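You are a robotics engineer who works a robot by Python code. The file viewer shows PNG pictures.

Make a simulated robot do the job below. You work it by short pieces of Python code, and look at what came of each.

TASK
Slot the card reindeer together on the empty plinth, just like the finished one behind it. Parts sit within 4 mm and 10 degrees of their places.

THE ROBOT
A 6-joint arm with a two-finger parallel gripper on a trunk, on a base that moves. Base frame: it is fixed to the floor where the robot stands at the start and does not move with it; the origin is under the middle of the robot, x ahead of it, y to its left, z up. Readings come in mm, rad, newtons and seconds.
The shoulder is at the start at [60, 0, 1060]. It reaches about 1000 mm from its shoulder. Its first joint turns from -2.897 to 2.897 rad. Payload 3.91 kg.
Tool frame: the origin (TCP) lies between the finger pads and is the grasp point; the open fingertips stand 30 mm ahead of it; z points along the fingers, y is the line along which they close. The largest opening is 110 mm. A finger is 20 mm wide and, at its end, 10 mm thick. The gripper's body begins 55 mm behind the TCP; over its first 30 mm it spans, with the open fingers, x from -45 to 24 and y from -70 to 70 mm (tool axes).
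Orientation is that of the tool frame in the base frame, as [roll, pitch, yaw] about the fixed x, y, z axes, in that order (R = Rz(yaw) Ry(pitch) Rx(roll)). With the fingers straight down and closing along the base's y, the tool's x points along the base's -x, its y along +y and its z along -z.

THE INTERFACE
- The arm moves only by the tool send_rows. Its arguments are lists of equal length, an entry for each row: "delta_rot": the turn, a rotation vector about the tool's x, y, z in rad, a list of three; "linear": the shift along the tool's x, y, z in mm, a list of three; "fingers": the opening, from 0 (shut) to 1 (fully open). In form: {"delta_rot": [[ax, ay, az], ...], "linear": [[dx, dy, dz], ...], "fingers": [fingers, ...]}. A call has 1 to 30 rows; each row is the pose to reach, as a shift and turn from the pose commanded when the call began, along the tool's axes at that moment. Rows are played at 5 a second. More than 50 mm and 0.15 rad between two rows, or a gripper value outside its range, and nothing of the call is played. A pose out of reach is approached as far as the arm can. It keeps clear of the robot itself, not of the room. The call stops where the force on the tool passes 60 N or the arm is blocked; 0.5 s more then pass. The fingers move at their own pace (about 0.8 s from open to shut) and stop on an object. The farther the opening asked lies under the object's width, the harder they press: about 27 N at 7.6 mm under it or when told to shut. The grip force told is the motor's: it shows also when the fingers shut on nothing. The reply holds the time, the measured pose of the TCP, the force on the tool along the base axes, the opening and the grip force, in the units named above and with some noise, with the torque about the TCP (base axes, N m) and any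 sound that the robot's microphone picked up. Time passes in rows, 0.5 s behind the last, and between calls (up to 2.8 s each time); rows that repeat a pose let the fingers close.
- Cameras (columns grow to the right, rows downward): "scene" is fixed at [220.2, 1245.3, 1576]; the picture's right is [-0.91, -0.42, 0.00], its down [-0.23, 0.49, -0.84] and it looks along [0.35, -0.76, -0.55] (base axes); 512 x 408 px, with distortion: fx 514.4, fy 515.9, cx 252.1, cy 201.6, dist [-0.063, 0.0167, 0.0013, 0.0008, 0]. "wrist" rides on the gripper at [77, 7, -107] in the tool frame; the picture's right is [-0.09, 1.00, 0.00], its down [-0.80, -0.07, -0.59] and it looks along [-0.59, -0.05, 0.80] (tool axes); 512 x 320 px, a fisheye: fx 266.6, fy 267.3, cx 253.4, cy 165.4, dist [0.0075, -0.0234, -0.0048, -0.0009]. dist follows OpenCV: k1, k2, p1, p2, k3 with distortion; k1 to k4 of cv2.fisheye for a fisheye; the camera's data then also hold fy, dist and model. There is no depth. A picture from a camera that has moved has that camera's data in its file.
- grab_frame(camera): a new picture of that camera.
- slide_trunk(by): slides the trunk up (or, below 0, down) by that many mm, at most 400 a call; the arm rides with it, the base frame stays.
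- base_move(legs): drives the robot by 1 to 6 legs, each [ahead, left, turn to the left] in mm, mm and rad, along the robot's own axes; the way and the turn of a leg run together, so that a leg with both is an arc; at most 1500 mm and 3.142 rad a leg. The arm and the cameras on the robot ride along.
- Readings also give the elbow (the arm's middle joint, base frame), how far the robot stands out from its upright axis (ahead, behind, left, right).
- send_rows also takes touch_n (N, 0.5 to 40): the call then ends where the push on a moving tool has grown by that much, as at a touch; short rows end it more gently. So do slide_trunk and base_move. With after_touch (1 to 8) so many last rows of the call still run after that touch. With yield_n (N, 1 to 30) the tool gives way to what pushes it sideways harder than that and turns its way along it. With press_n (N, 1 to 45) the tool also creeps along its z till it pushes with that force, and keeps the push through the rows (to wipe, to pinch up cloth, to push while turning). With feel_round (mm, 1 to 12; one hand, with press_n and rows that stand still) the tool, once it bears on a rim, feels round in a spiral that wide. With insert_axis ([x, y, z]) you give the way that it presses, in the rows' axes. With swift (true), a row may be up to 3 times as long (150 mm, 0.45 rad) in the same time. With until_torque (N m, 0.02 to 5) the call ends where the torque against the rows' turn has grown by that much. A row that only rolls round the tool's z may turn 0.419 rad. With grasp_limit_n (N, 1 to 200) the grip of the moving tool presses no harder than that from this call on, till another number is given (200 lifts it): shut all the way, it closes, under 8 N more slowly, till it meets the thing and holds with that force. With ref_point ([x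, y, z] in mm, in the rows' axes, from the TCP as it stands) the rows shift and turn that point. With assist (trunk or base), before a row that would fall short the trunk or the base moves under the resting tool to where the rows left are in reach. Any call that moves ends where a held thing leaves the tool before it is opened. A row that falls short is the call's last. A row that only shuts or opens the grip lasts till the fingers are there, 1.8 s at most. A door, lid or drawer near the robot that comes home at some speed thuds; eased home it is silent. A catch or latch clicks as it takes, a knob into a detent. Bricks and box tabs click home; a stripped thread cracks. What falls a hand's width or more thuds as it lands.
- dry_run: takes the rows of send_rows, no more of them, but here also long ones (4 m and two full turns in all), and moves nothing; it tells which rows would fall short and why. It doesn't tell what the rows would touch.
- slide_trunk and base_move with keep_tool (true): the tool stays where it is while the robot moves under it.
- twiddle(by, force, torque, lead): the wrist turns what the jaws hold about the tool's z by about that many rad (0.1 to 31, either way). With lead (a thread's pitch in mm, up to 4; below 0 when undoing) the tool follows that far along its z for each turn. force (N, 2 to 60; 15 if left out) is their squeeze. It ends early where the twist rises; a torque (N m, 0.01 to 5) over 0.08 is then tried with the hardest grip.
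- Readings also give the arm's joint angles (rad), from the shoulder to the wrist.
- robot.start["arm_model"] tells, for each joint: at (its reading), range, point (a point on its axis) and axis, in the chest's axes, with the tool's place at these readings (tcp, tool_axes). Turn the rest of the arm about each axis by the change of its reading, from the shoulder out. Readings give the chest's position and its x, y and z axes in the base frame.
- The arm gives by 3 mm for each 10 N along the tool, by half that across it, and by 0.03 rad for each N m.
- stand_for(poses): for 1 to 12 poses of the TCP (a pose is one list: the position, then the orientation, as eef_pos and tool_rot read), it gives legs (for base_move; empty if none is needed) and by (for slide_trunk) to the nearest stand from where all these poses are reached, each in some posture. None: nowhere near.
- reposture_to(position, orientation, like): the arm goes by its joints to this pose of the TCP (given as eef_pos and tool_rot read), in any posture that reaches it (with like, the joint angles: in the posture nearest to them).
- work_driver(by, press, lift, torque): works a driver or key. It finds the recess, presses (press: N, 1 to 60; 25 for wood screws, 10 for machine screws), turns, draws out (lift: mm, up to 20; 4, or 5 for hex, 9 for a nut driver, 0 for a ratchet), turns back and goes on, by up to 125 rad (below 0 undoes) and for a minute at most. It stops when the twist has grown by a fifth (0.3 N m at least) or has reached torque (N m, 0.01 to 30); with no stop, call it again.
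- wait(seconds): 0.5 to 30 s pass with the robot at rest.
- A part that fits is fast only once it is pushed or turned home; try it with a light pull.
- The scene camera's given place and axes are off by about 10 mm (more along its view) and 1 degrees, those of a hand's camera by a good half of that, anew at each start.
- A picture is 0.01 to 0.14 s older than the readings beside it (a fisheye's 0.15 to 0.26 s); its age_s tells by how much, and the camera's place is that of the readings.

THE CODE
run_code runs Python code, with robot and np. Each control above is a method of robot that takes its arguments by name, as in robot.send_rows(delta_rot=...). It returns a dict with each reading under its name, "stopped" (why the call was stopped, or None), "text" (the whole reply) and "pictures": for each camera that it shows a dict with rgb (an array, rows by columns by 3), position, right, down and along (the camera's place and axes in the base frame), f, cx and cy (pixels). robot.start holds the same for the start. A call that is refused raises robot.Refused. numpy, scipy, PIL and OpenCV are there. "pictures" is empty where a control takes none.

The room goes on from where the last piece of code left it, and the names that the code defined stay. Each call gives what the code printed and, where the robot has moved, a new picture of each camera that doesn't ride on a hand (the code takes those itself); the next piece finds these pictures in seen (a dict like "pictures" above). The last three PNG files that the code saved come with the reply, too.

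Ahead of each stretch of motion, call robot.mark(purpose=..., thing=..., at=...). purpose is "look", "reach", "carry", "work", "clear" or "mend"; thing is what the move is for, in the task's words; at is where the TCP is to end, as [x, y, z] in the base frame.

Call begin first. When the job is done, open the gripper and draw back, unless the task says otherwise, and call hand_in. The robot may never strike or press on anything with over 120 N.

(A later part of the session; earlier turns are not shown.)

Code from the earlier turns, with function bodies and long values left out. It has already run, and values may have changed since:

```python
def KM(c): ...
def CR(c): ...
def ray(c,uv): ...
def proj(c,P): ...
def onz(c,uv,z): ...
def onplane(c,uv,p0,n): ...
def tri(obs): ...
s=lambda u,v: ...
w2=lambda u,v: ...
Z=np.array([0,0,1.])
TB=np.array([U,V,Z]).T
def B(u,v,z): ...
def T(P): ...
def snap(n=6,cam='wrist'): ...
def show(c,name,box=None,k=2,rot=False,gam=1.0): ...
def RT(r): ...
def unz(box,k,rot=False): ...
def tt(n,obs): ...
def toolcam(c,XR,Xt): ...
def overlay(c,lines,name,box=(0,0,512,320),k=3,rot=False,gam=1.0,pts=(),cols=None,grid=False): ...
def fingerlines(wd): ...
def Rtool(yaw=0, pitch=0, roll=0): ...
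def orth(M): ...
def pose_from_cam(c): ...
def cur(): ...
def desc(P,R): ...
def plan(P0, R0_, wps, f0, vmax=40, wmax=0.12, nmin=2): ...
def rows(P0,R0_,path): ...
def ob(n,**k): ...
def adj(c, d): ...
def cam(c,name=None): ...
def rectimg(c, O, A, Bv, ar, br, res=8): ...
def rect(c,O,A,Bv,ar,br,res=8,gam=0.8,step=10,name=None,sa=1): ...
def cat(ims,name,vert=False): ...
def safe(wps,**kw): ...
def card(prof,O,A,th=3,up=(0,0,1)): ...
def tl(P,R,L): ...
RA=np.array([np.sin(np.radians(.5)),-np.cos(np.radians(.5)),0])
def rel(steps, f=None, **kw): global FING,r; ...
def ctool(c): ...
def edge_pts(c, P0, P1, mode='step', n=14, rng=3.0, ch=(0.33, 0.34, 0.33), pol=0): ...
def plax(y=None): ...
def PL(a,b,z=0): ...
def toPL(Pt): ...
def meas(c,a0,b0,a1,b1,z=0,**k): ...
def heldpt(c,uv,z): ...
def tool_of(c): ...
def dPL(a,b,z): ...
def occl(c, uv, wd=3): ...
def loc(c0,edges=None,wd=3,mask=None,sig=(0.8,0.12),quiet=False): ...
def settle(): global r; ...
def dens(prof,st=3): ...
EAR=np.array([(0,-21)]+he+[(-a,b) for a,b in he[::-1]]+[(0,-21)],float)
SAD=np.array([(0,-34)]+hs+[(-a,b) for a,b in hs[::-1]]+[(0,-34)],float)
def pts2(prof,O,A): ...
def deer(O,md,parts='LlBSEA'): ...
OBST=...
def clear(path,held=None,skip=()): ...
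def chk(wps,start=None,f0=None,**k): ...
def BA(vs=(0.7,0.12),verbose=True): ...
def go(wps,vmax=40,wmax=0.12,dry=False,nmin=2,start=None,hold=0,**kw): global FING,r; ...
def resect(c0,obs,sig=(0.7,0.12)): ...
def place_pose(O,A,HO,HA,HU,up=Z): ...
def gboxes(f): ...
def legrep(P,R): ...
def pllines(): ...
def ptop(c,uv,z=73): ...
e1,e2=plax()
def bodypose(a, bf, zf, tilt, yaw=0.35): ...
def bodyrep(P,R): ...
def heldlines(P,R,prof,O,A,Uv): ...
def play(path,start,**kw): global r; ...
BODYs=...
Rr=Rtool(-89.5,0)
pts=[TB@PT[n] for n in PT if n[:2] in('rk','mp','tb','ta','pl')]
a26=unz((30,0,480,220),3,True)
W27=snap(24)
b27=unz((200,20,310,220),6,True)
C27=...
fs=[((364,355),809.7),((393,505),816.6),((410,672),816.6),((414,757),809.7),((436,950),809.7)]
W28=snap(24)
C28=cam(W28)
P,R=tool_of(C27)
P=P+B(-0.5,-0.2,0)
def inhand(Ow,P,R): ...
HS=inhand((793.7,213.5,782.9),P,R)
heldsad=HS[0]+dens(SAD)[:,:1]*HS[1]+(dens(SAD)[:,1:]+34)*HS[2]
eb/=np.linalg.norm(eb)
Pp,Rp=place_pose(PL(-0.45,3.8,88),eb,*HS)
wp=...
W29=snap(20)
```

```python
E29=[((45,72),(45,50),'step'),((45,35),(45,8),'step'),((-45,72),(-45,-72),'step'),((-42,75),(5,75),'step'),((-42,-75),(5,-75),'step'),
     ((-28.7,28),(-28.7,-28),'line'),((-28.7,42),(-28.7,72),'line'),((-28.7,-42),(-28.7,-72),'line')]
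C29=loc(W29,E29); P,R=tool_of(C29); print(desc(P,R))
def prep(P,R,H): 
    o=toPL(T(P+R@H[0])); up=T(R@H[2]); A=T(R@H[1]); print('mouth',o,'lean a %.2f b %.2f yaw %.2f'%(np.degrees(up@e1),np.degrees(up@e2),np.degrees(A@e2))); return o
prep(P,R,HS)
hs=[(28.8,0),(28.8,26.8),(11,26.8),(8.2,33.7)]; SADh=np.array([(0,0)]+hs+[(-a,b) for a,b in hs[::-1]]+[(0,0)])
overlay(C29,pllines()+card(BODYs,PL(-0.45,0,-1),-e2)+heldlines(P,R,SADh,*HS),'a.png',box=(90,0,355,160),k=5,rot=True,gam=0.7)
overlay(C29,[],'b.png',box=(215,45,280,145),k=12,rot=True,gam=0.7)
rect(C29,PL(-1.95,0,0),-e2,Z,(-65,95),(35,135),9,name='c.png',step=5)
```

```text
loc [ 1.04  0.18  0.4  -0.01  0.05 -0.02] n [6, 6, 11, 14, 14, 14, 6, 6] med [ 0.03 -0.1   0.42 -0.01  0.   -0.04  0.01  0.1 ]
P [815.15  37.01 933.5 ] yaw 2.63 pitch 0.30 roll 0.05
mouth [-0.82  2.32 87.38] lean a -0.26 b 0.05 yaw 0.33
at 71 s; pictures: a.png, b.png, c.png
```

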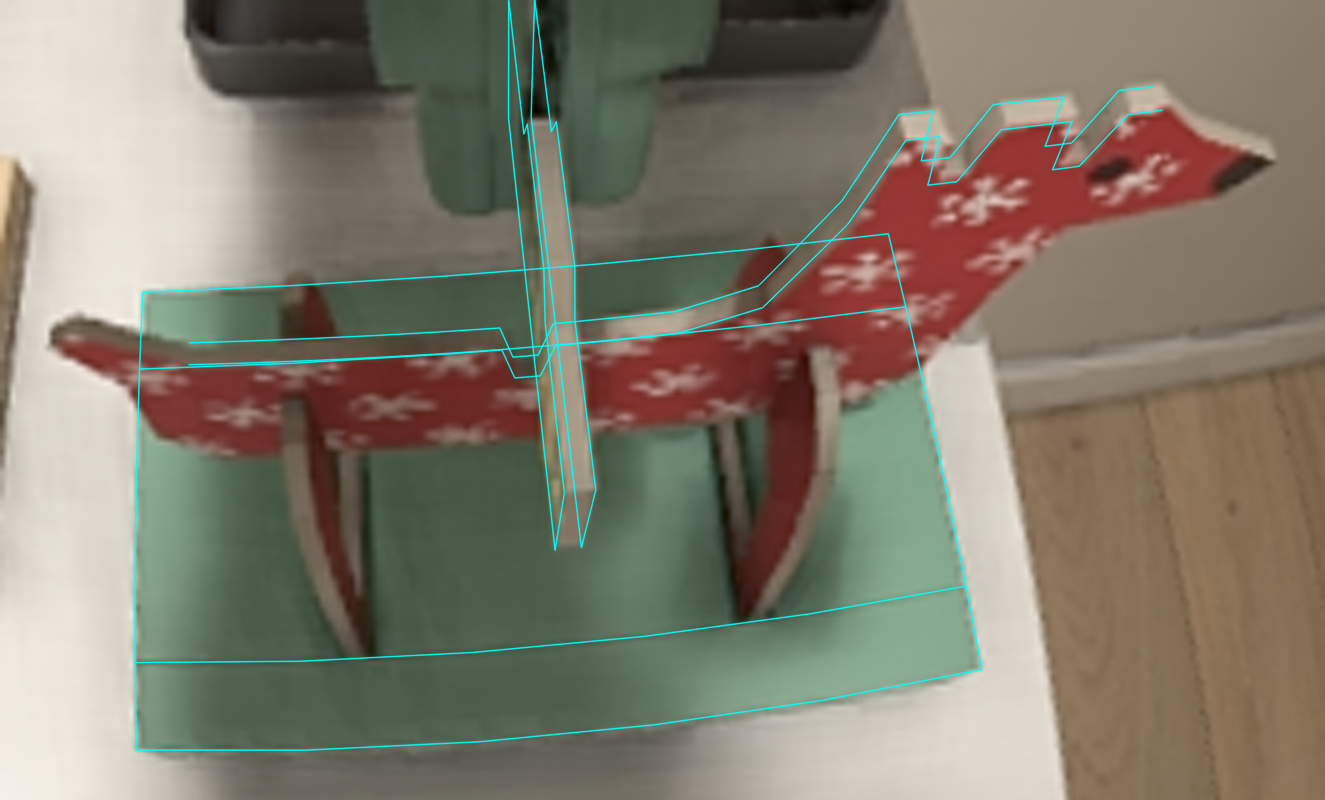

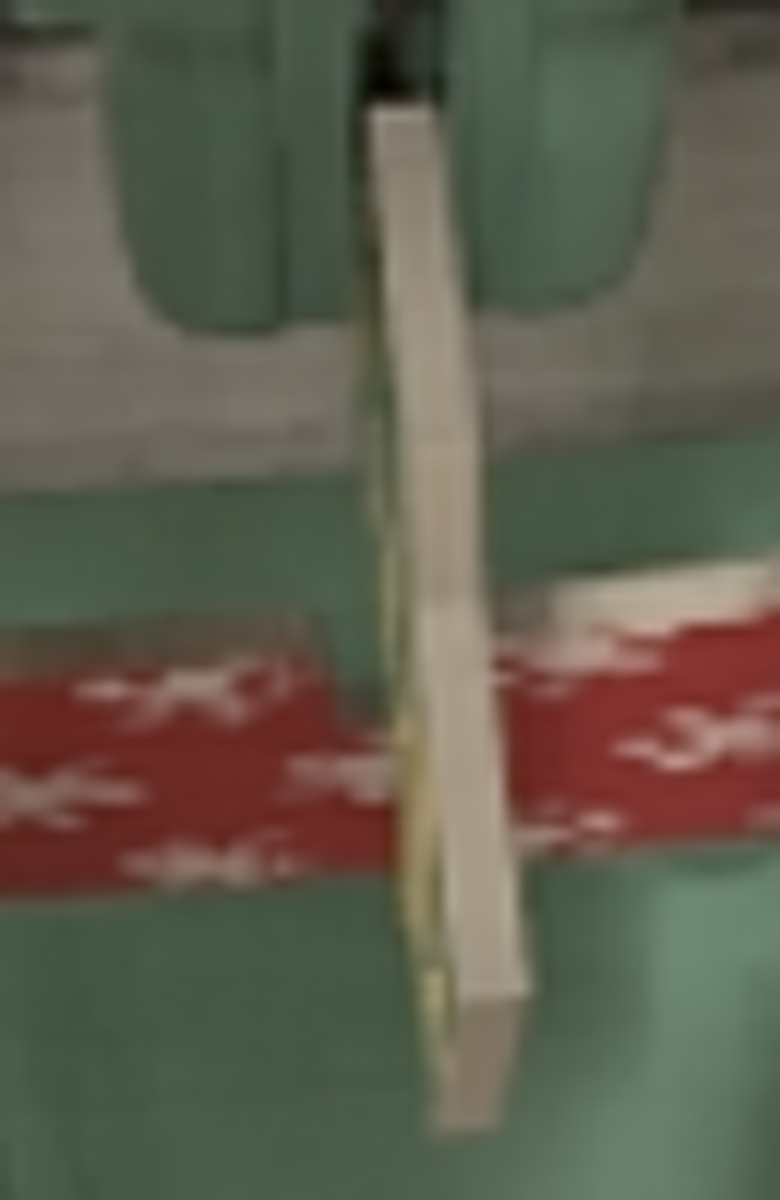

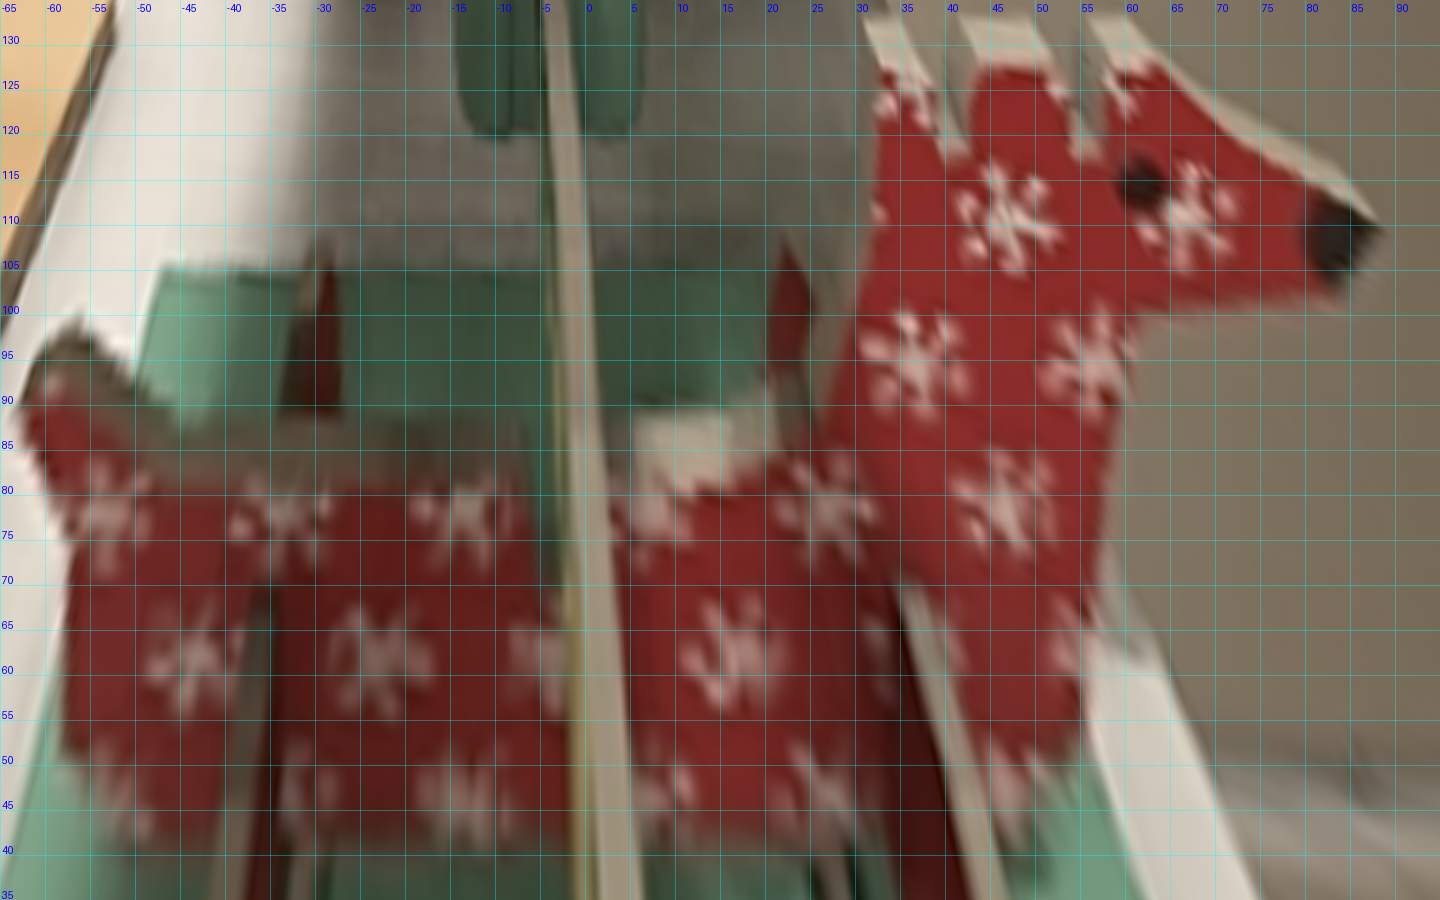

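```python
d0=dPL(0.15,1.0,0)
steps=[d0+[0,0,-z] for z in(0.7,2.2,4,6,8,10.5,13,15,17,19,21.5,24,27,29.5,31.5,33,34.5,36,37.5)]
rel(steps,touch_n=3)
W30=snap(16); C30=loc(W30,E29); P,R=tool_of(C30); print(desc(P,R)); prep(P,R,HS)
overlay(C30,pllines()+card(BODYs,PL(-0.45,0,-1),-e2)+heldlines(P,R,SADh,*HS),'a.png',box=(70,0,375,200),k=4,rot=True,gam=0.7)
S30=snap(16,'scene'); show(S30,'s.png',box=(195,140,275,245),k=10,gam=0.8)
```

```text
t 75.1 stopped stopped in row 19: the force on the tool changed by as much as was asked; the commanded pose now lies on the row's line, as far along as the tool got F [1.19 0.46 1.8 ] tq [-0.01  0.01  0.01] w 2.4 26.8
 cam  P [814.48  38.52 899.1 ] yaw 2.70 pitch 0.30 roll -0.03
 read P [814.12  37.77 897.6 ] yaw 2.50 pitch 0.06 roll -0.03
 > stopped in row 19: the force on the tool changed by as much as was asked; the commanded pose now lies on the row's line, as far along as the tool got
loc [ 0.27 -0.51  0.7   0.02  0.01  0.  ] n [6, 2, 9, 14, 14, 14, 6, 6] med [-0.13  0.02 -0.04 -0.01  0.02  0.   -0.04 -0.03]
P [814.49  38.82 898.22] yaw 2.70 pitch 0.29 roll -0.04
mouth [-1.42  4.21 52.11] lean a -0.25 b -0.04 yaw 0.40
at 75 s; pictures: scene, a.png, s.png
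```

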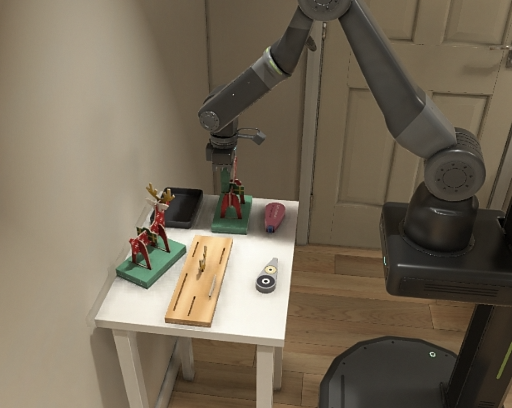

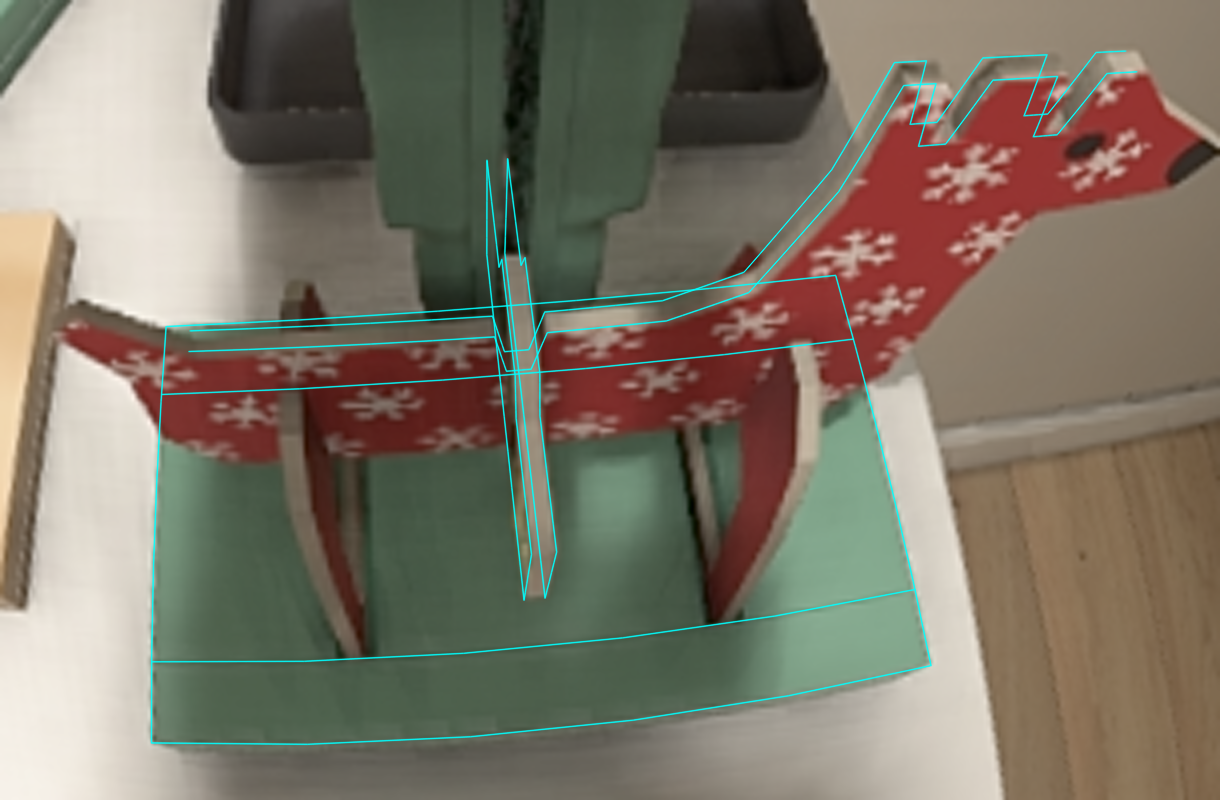

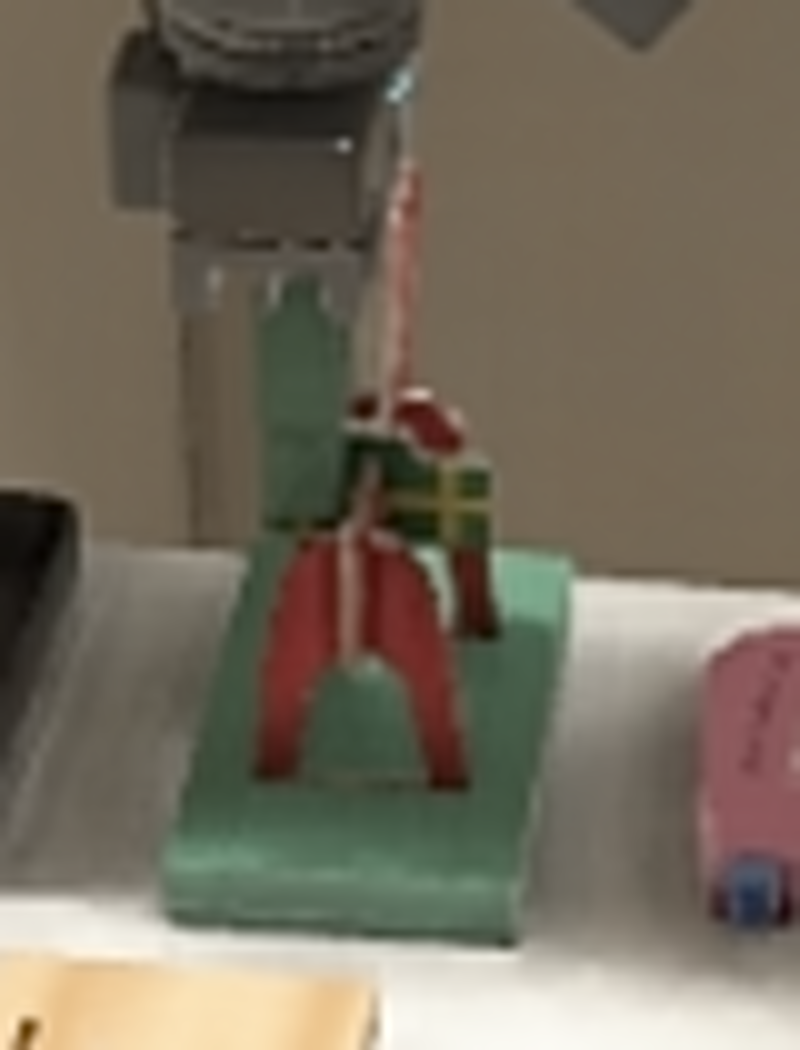

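```python
robot.mark(purpose='clear',thing='saddle piece',at=B(814.5,38.8,945).tolist())
rel([(0,0,0)],f=17)
W31=snap(8)
OBST['new']=np.vstack(list(deer(PL(-0.45,0,-1),-e2,'LlBS').values()))
wp=[(P+22*Z,R,17),(P+46*Z,R,17),(B(806,130,945),Rtool(-25,0),17),(B(793,295,900),Rtool(-84,0),17),(B(792.9,312,856),Rr,17)]
chk(wp,start=(P,R)); chk([(B(792.9,312,826.3),Rr,17)],start=wp[-1][:2])
rel([(0,0,8),(0,0,24),(0,0,42)])
W32=snap(12)
robot.mark(purpose='reach',thing='ears piece',at=B(792.9,312,826.5).tolist())
go(wp[2:],start=(P+42*Z,R),hold=2)
W33=snap(24); C33=cam(W33)
overlay(C33,[],'a.png',box=(30,0,480,220),k=3,rot=True,gam=0.8,pts=pts)
overlay(C33,[],'b.png',box=(200,20,310,220),k=6,rot=True,gam=0.55,pts=pts)
show(W32,'c.png',box=(70,0,375,200),k=4,rot=True,gam=0.7)
```

```text
t 75.9 stopped None F [-1.2  -0.15  0.4 ] tq [-0.03 -0.   -0.03] w 17.5 0.0
 cam  P [814.94  38.69 899.52] yaw 2.70 pitch 0.24 roll -0.05
 read P [814.59  37.94 898.  ] yaw 2.50 pitch 0.06 roll -0.03
 > mean force: [0.24, -0.16, 0.15]
clear: new-fing 5.9@0, ant-fing 13.5@48, ear-fing 19.9@48, new-palm 30.4@0, model-palm 30.9@29 of 49
clear: ear-fing 8.4@2, ant-fing 9.5@2 of 4
t 77.0 stopped None F [ 0.16 -0.16 -1.  ] tq [-0.03 -0.02  0.02] w 17.5 0.2
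 cam  P [815.5   36.39 941.01] yaw 2.56 pitch 0.15 roll -0.00
 read P [816.07  36.32 941.1 ] yaw 2.50 pitch 0.06 roll -0.03
t 81.1 rows 17 stopped None F [-0.68 -0.83  0.  ] tq [0.01 0.02 0.  ] w 17.5 0.1
 aim  P [792.9 312.  856. ] yaw -89.50 pitch -0.00 roll -0.00
 cam  P [794.22 309.39 855.23] yaw -89.43 pitch 0.27 roll 0.50
 read P [795.09 310.68 855.3 ] yaw -89.47 pitch 0.11 roll 0.44
at 81 s; pictures: scene, a.png, b.png, c.png
```

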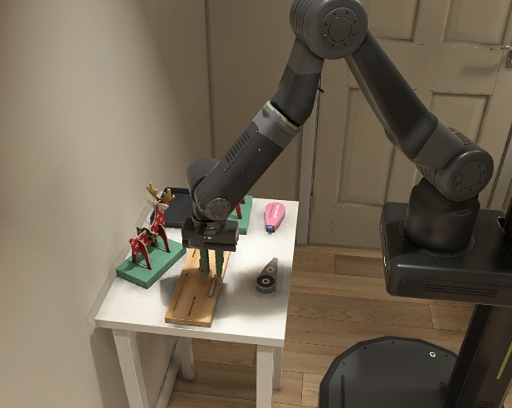

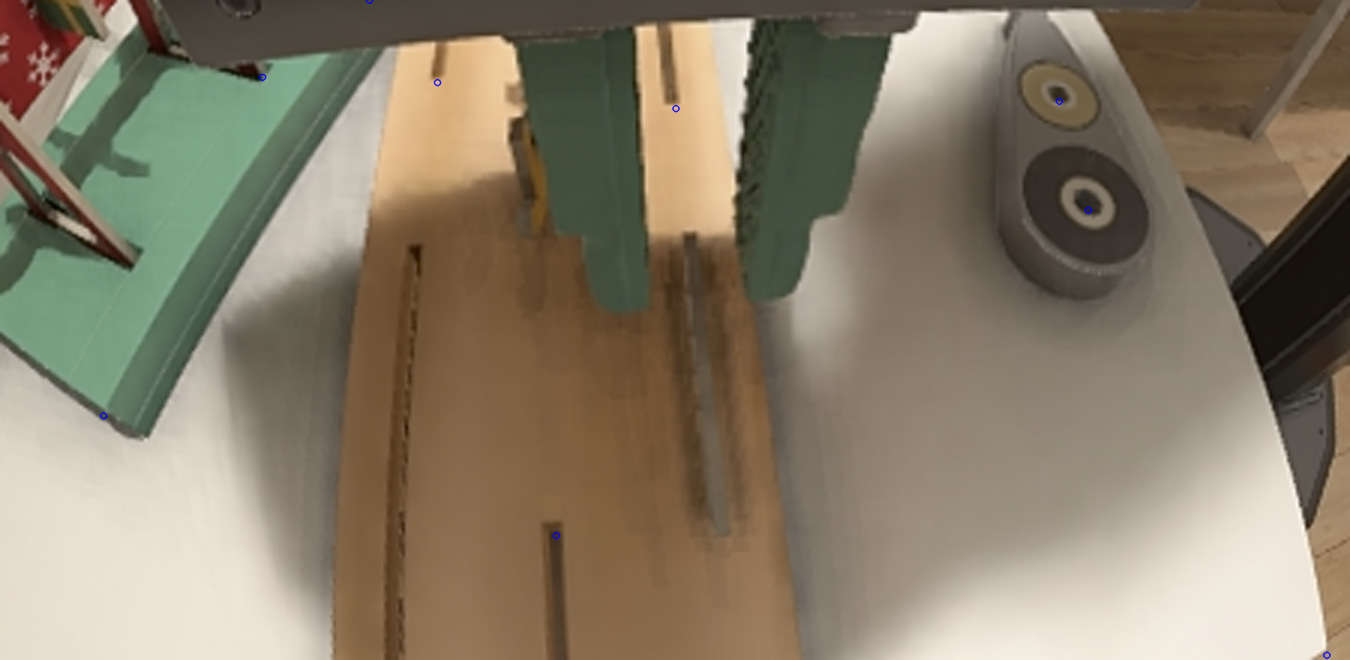

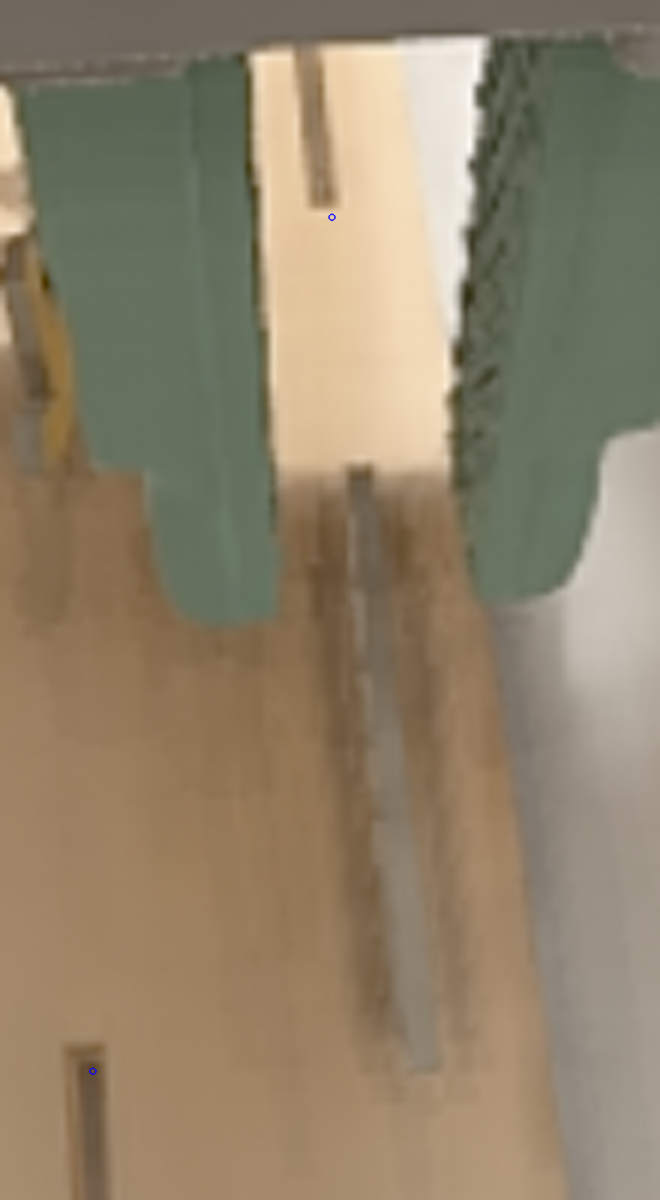

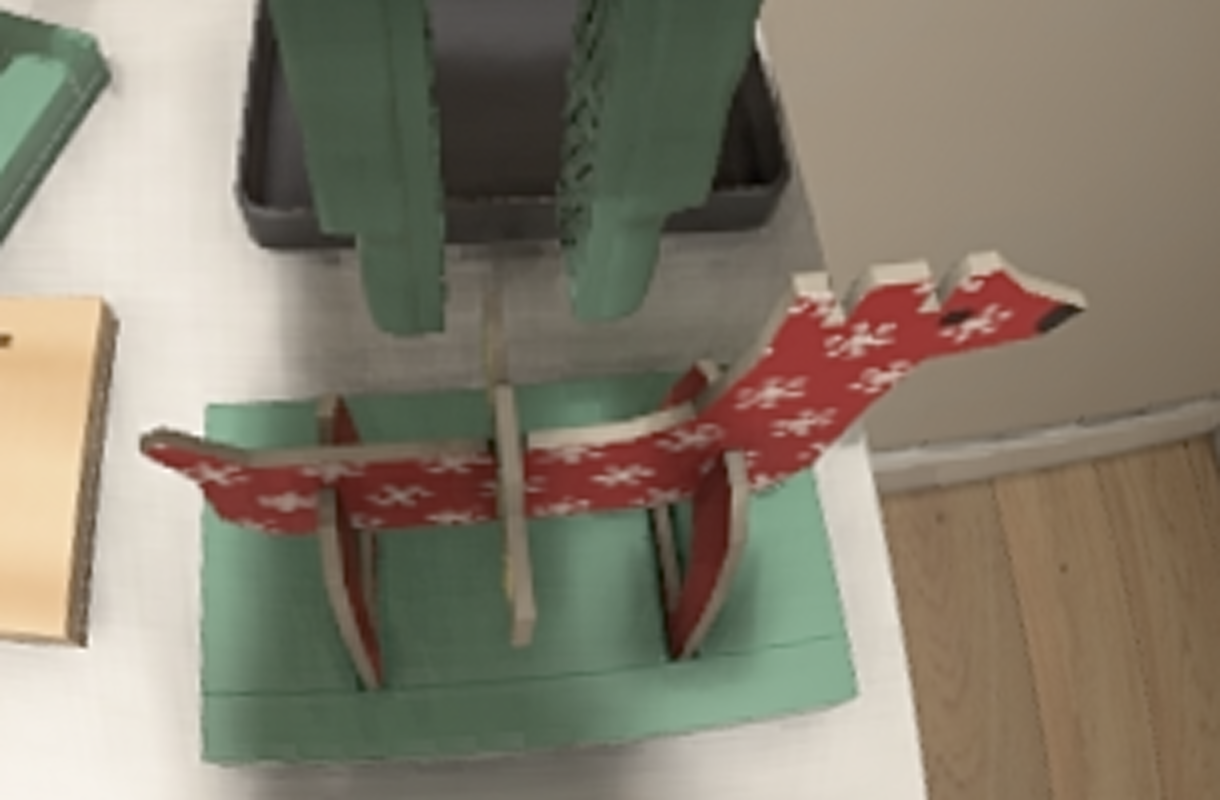

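```python
C33=resect(W33,[('tape1',a26(1088,202)),('tape2',a26(1058,94)),('tb_c2',a26(1328,648)),('rk_sadl',b27(336,206)),('rk_l2r',b27(102,1050)),('rk_l1l',a26(442,76)),('mp_fl',a26(105,410))],sig=(1.2,0.12))
P,R=tool_of(C33); print(desc(P,R))
print([T(onz(C33,b27(*x),z)) for x,z in[((360,465),807.5),((426,1072),807.5)]])
go([(B(793.0,312,826.6),Rtool(-89.45,0,0.2),17.5)],vmax=10,start=(P,R),hold=2,touch_n=5)
W34=snap(24); C34=cam(W34)
overlay(C34,[],'a.png',box=(30,0,480,220),k=3,rot=True,gam=0.8,pts=pts)
overlay(C34,[],'b.png',box=(200,0,310,200),k=6,rot=True,gam=0.55,pts=pts)
```

```text
resect [ 0.72 -1.76 -1.05  0.03 -0.03  0.06] [-0.09 -0.27 -0.3  -0.32 -0.05  0.31 -0.02  0.31  0.36 -0.26  0.59 -0.12 -0.48  0.61]
P [795.06 311.4  854.98] yaw -89.47 pitch 0.26 roll 0.49
[array([793.37, 294.07, 807.5 ]), array([793.15, 362.26, 807.5 ])]
t 82.9 rows 6 stopped None F [0.28 0.54 0.4 ] tq [ 0.02 -0.02 -0.02] w 17.5 0.0
 aim  P [793.  312.  826.6] yaw -89.45 pitch -0.00 roll 0.20
 cam  P [792.26 313.23 827.76] yaw -89.33 pitch -0.27 roll 0.18
 read P [792.52 312.85 827.7 ] yaw -89.47 pitch -0.46 roll 0.09
at 83 s; pictures: scene, a.png, b.png
```

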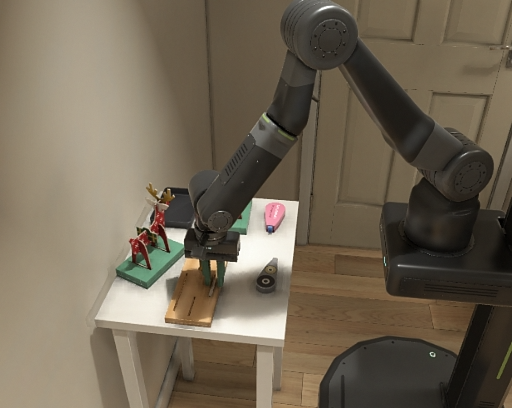

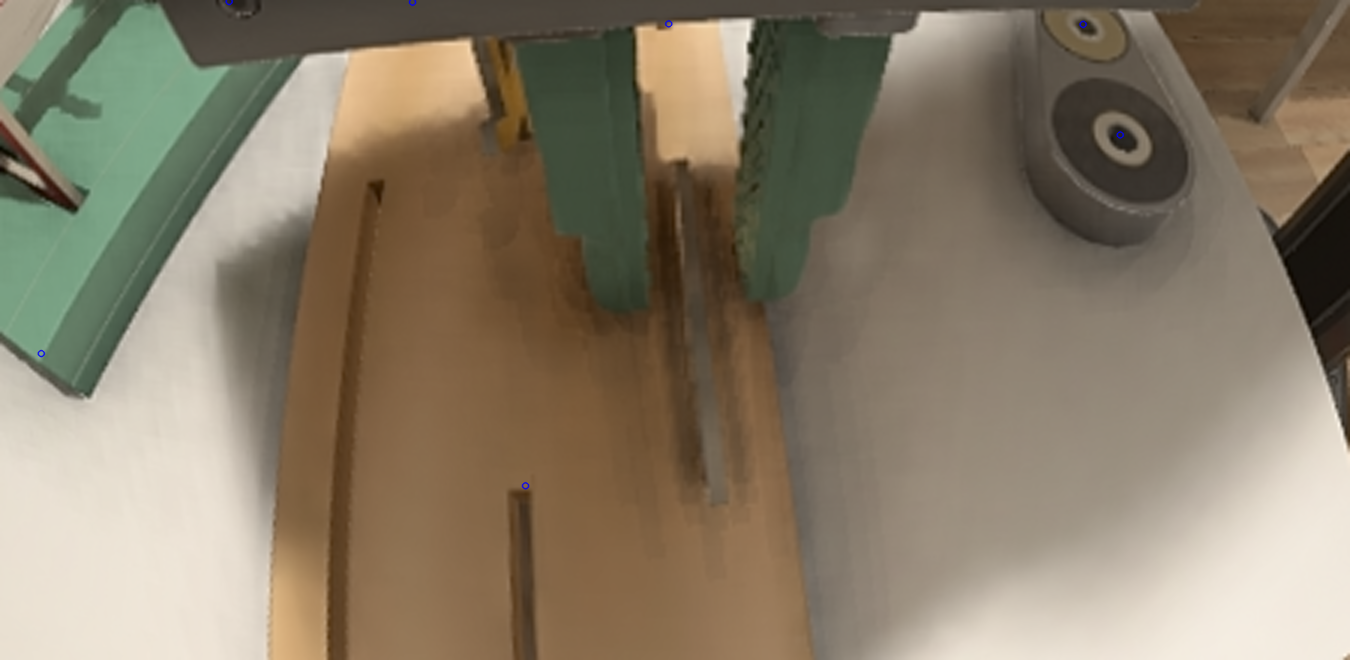

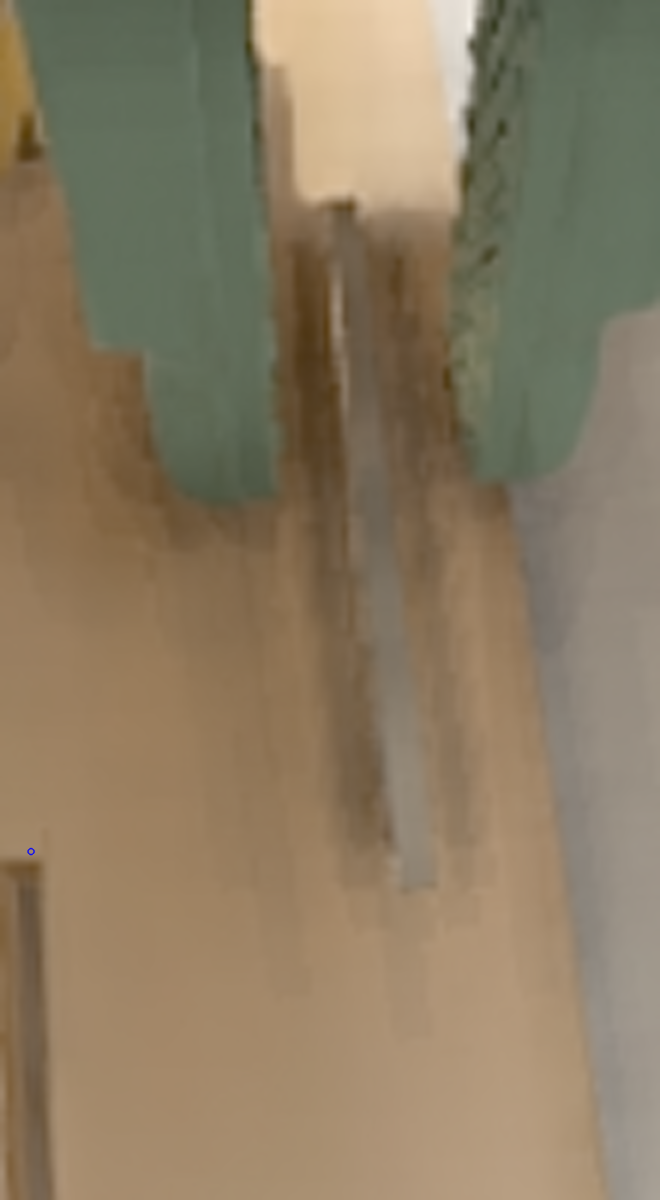

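```python
b34=unz((200,0,310,200),6,True)
C34=resect(W34,[('tape1',a26(1122,138)),('tape2',a26(1085,26)),('rk_l2r',b34(40,866)),('mp_fl',a26(41,357))],sig=(1.0,0.12))
P,R=tool_of(C34); print(desc(P,R))
print([T(onz(C34,b34(*x),807.5)) for x in[(343,201),(418,889)]], T(tri([(C33,b27(360,465)),(C34,b34(343,201))])[0]))
rel([(0.2,0,0)]*3,f=0)
W35=snap(24); C35=cam(W35)
overlay(C35,[],'b.png',box=(200,0,310,200),k=6,rot=True,gam=0.55)
overlay(C35,[],'a.png',box=(30,0,480,220),k=3,rot=True,gam=0.8)
```

```text
resect [ 0.71  0.85  0.51 -0.01 -0.05  0.02] [-0.22  0.07 -0.1  -0.22  0.46  0.58 -0.16 -0.24]
P [792.82 312.19 827.86] yaw -89.36 pitch -0.26 roll 0.20
[array([793.5 , 295.19, 807.5 ]), array([793.08, 362.71, 807.5 ])] [792.78 288.35 798.27]
t 84.1 stopped None F [ 2.67 -0.52  0.2 ] tq [ 0.04 -0.07  0.01] w 2.3 26.7
 cam  P [792.7  312.71 828.11] yaw -89.38 pitch -0.22 roll 0.12
 read P [793.19 312.64 828.6 ] yaw -89.36 pitch -0.34 roll 0.03
 > mean force: [1.72, -0.07, 0.12]
at 84 s; pictures: scene, b.png, a.png
```

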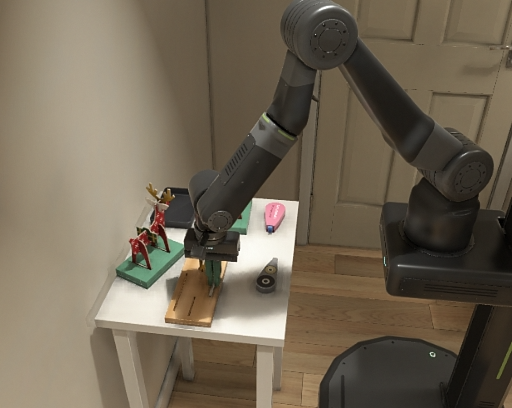

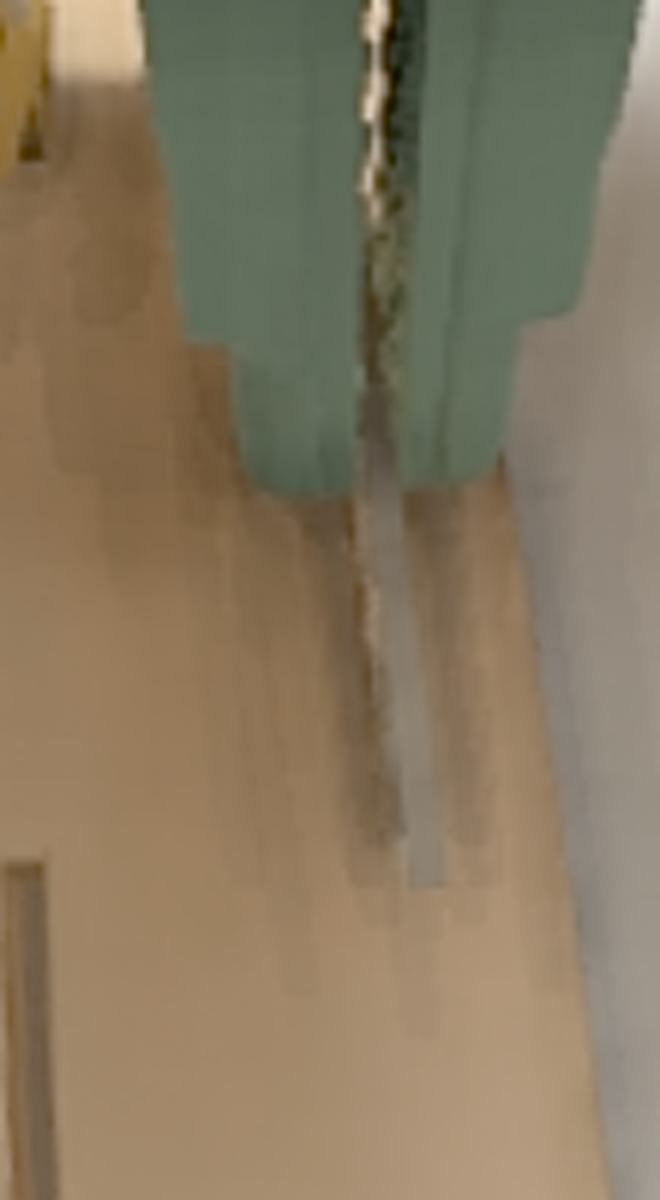

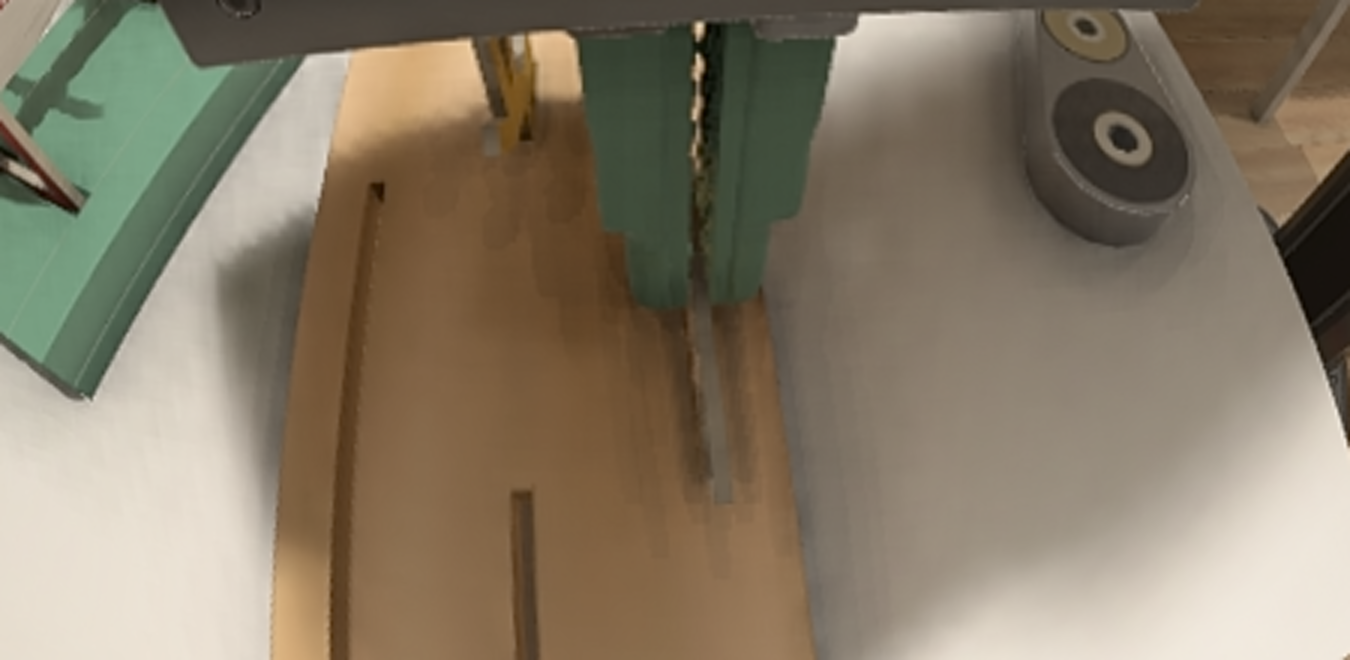

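```python
P=P+B(0.4,0,0.1)
HE=inhand((793.25,328.9,782.9),P,R)
heldear=HE[0]+dens(EAR)[:,:1]*HE[1]+(dens(EAR)[:,1:]+22)*HE[2]
Pp,Rp=place_pose(PL(-0.5,-40.4,134),eb,*HE); print(desc(Pp,Rp))
OBST.pop('ear',None)
wp=[(P+B(0.5,0,5),R,0),(P+B(0.5,0,22),R,0),(B(786,295,895),Rtool(-75,0),0),(B(800,130,975),Rtool(-22,0),0),(Pp+B(0,14,14),Rp,0),(Pp,Rp,0)]
chk(wp,start=(P,R),held=heldear)
robot.mark(purpose='carry',thing='ears piece',at=(Pp-30*Z).tolist())
go(wp,start=(P,R),vmax=32,hold=2)
W36=snap(20); show(W36,'w.png',k=3,rot=True,gam=0.8)
S36=snap(16,'scene'); show(S36,'s.png',box=(195,130,275,245),k=10,gam=0.8)
```

```text
in hand [16.51  0.37 45.14] [-1.  0. -0.] [ 0.  0. -1.]
P [817.06  -5.72 978.99] yaw 2.60 pitch -0.26 roll 0.00
clear: new-held 7.4@46, ant-fing 15.7@0, new-fing 22.4@46, ant-held 33.4@1 of 47
t 88.4 rows 18 stopped None F [ 0.76 -0.24  0.3 ] tq [ 0.   -0.02 -0.01] w 2.3 27.1
 aim  P [817.06  -5.72 978.99] yaw 2.60 pitch -0.26 roll 0.00
 cam  P [815.09  -7.18 977.27] yaw 2.76 pitch 0.06 roll -0.13
 read P [814.04  -7.08 977.8 ] yaw 2.61 pitch -0.06 roll -0.21
at 88 s; pictures: scene, w.png, s.png
```

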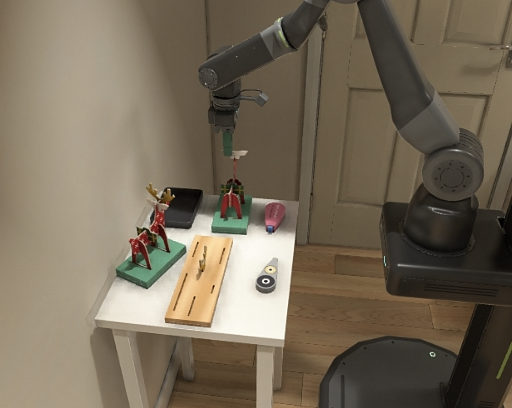

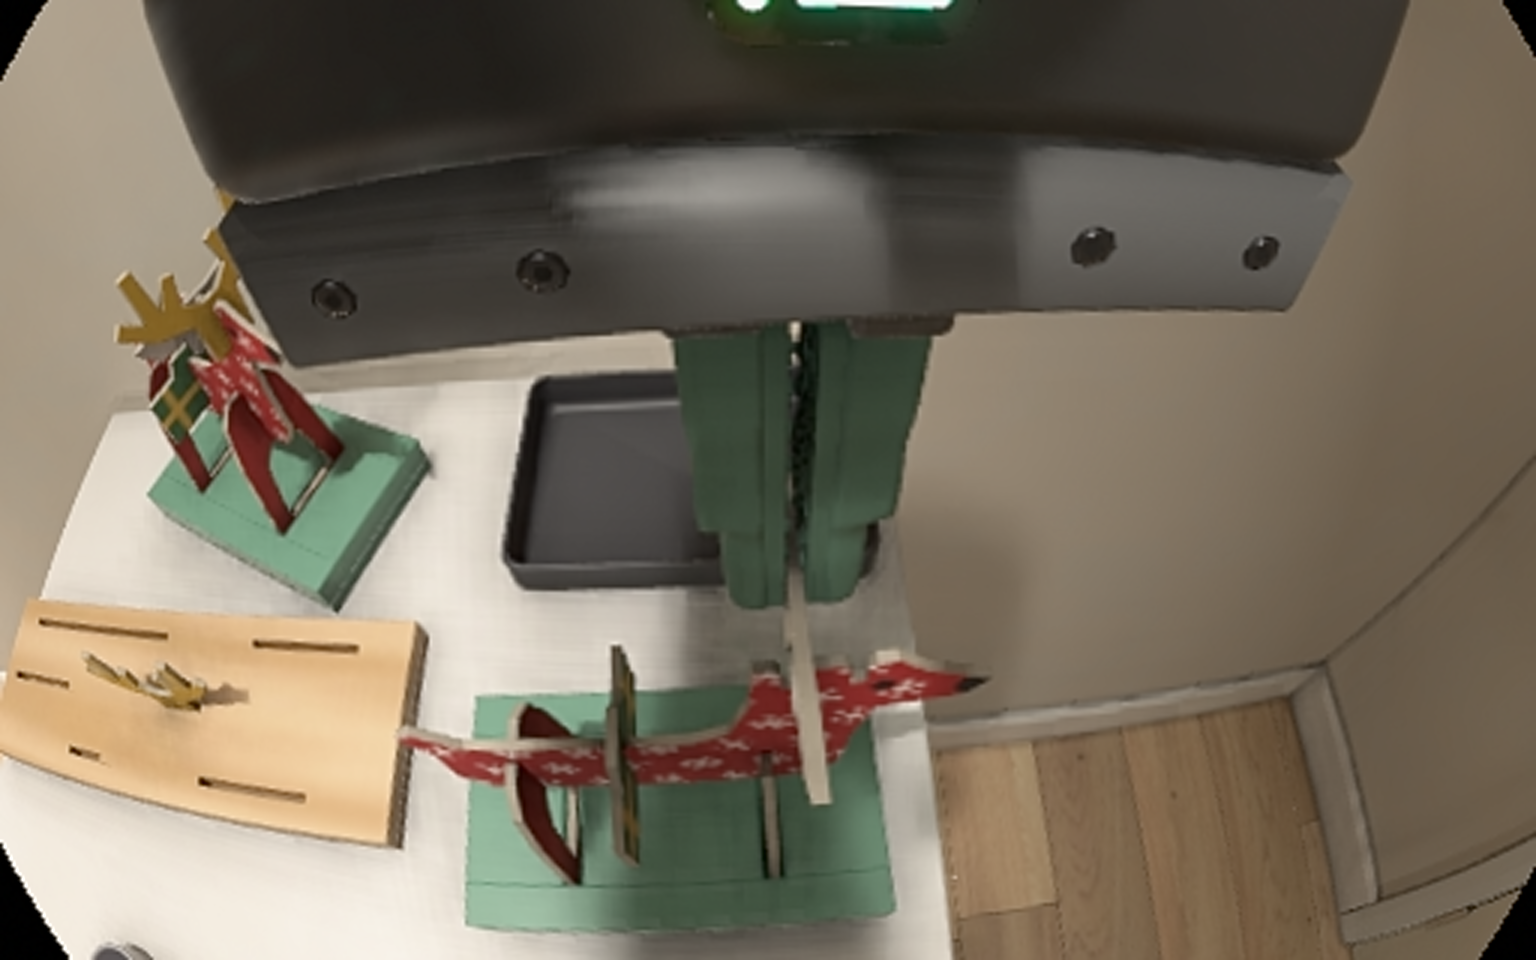

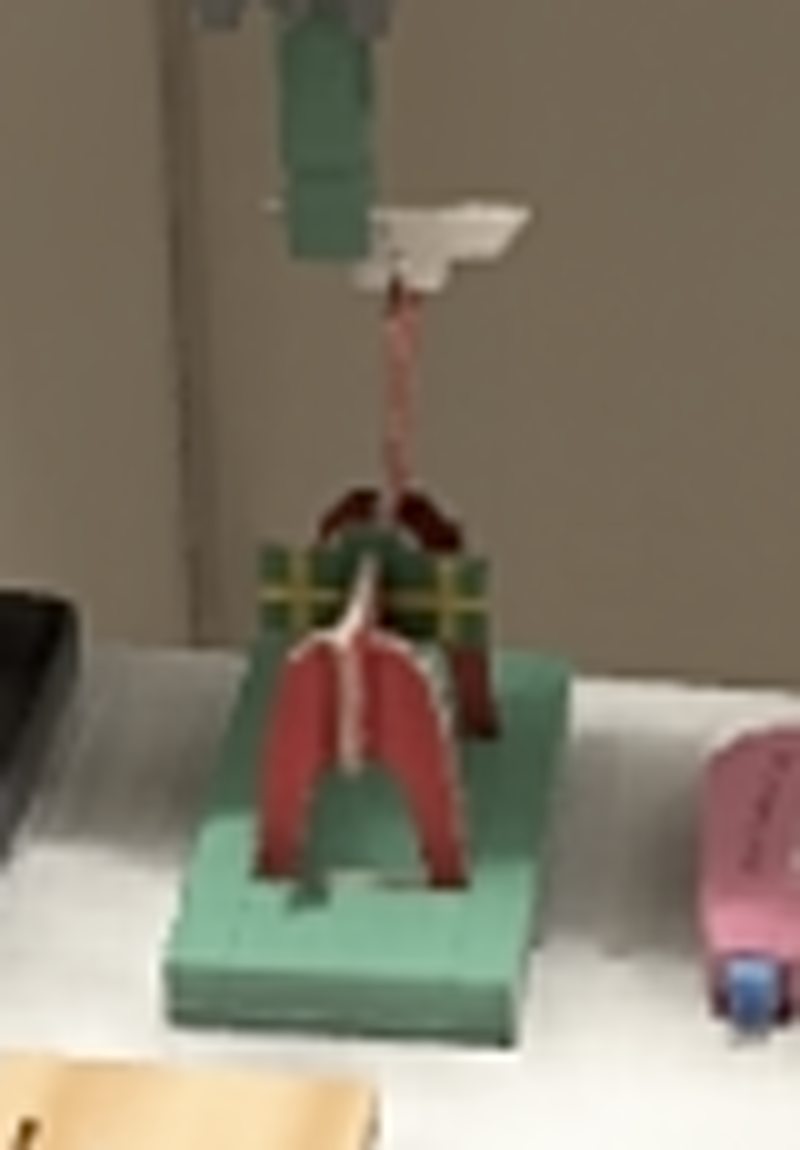

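```python
E36=[((45,72),(45,22),'step'),((45,5),(45,-22),'step'),((-45,72),(-45,-72),'step'),((-42,75),(5,75),'step'),((-42,-75),(20,-75),'step'),
     ((-28.7,4),(-28.7,-28),'line'),((-28.7,42),(-28.7,72),'line'),((-28.7,-42),(-28.7,-72),'line')]
C36=loc(W36,E36); P,R=tool_of(C36); print(desc(P,R)); prep(P,R,HE)
he=[(10,0),(12,11),(26,13),(33.5,24.6),(20,25.6),(8,22.5)]; EARh=np.array([(0,0)]+he+[(-a,b) for a,b in he[::-1]]+[(0,0)])
BODYs=np.array([(-47,83),(-7.2,82),(-5.5,71),(-2.1,71),(-0.4,82),(15,82.3),(25,88),(31.5,110),(33,128.3),(37,128.3),(38.7,117.6),(42.1,117.6),(43.8,128.3),(52.1,128.3),(53.8,117.6),(57.2,117.6),(58.9,128.3),(63.5,128.3)],float)
overlay(C36,pllines()+card(BODYs,PL(-0.45,0,-1),-e2)+heldlines(P,R,EARh,*HE),'a.png',box=(170,0,385,130),k=6,rot=True,gam=0.7)
overlay(C36,[],'b.png',box=(195,45,275,135),k=14,rot=True,gam=0.8)
C32=loc(W32,E29,wd=17.5)
show(W32,'c.png',box=(95,95,185,145),k=14,rot=True,gam=0.8)
```

```text
loc [-0.13 -0.86  1.15  0.03 -0.02  0.01] n [14, 6, 14, 14, 14, 6, 6, 6] med [-0.03 -0.24  0.45  0.   -0.02 -0.1  -0.01 -0.15]
P [815.05  -7.33 975.81] yaw 2.74 pitch 0.05 roll -0.13
mouth [ -2.33 -41.86 130.72] lean a -0.31 b -0.13 yaw 0.44
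loc [ 1.44 -0.57  0.31  0.03  0.09 -0.06] n [6, 6, 14, 14, 14, 14, 6, 6] med [ 0.09 -0.49  0.43 -0.03  0.01 -0.02 -0.06  0.14]
at 88 s; pictures: a.png, b.png, c.png
```

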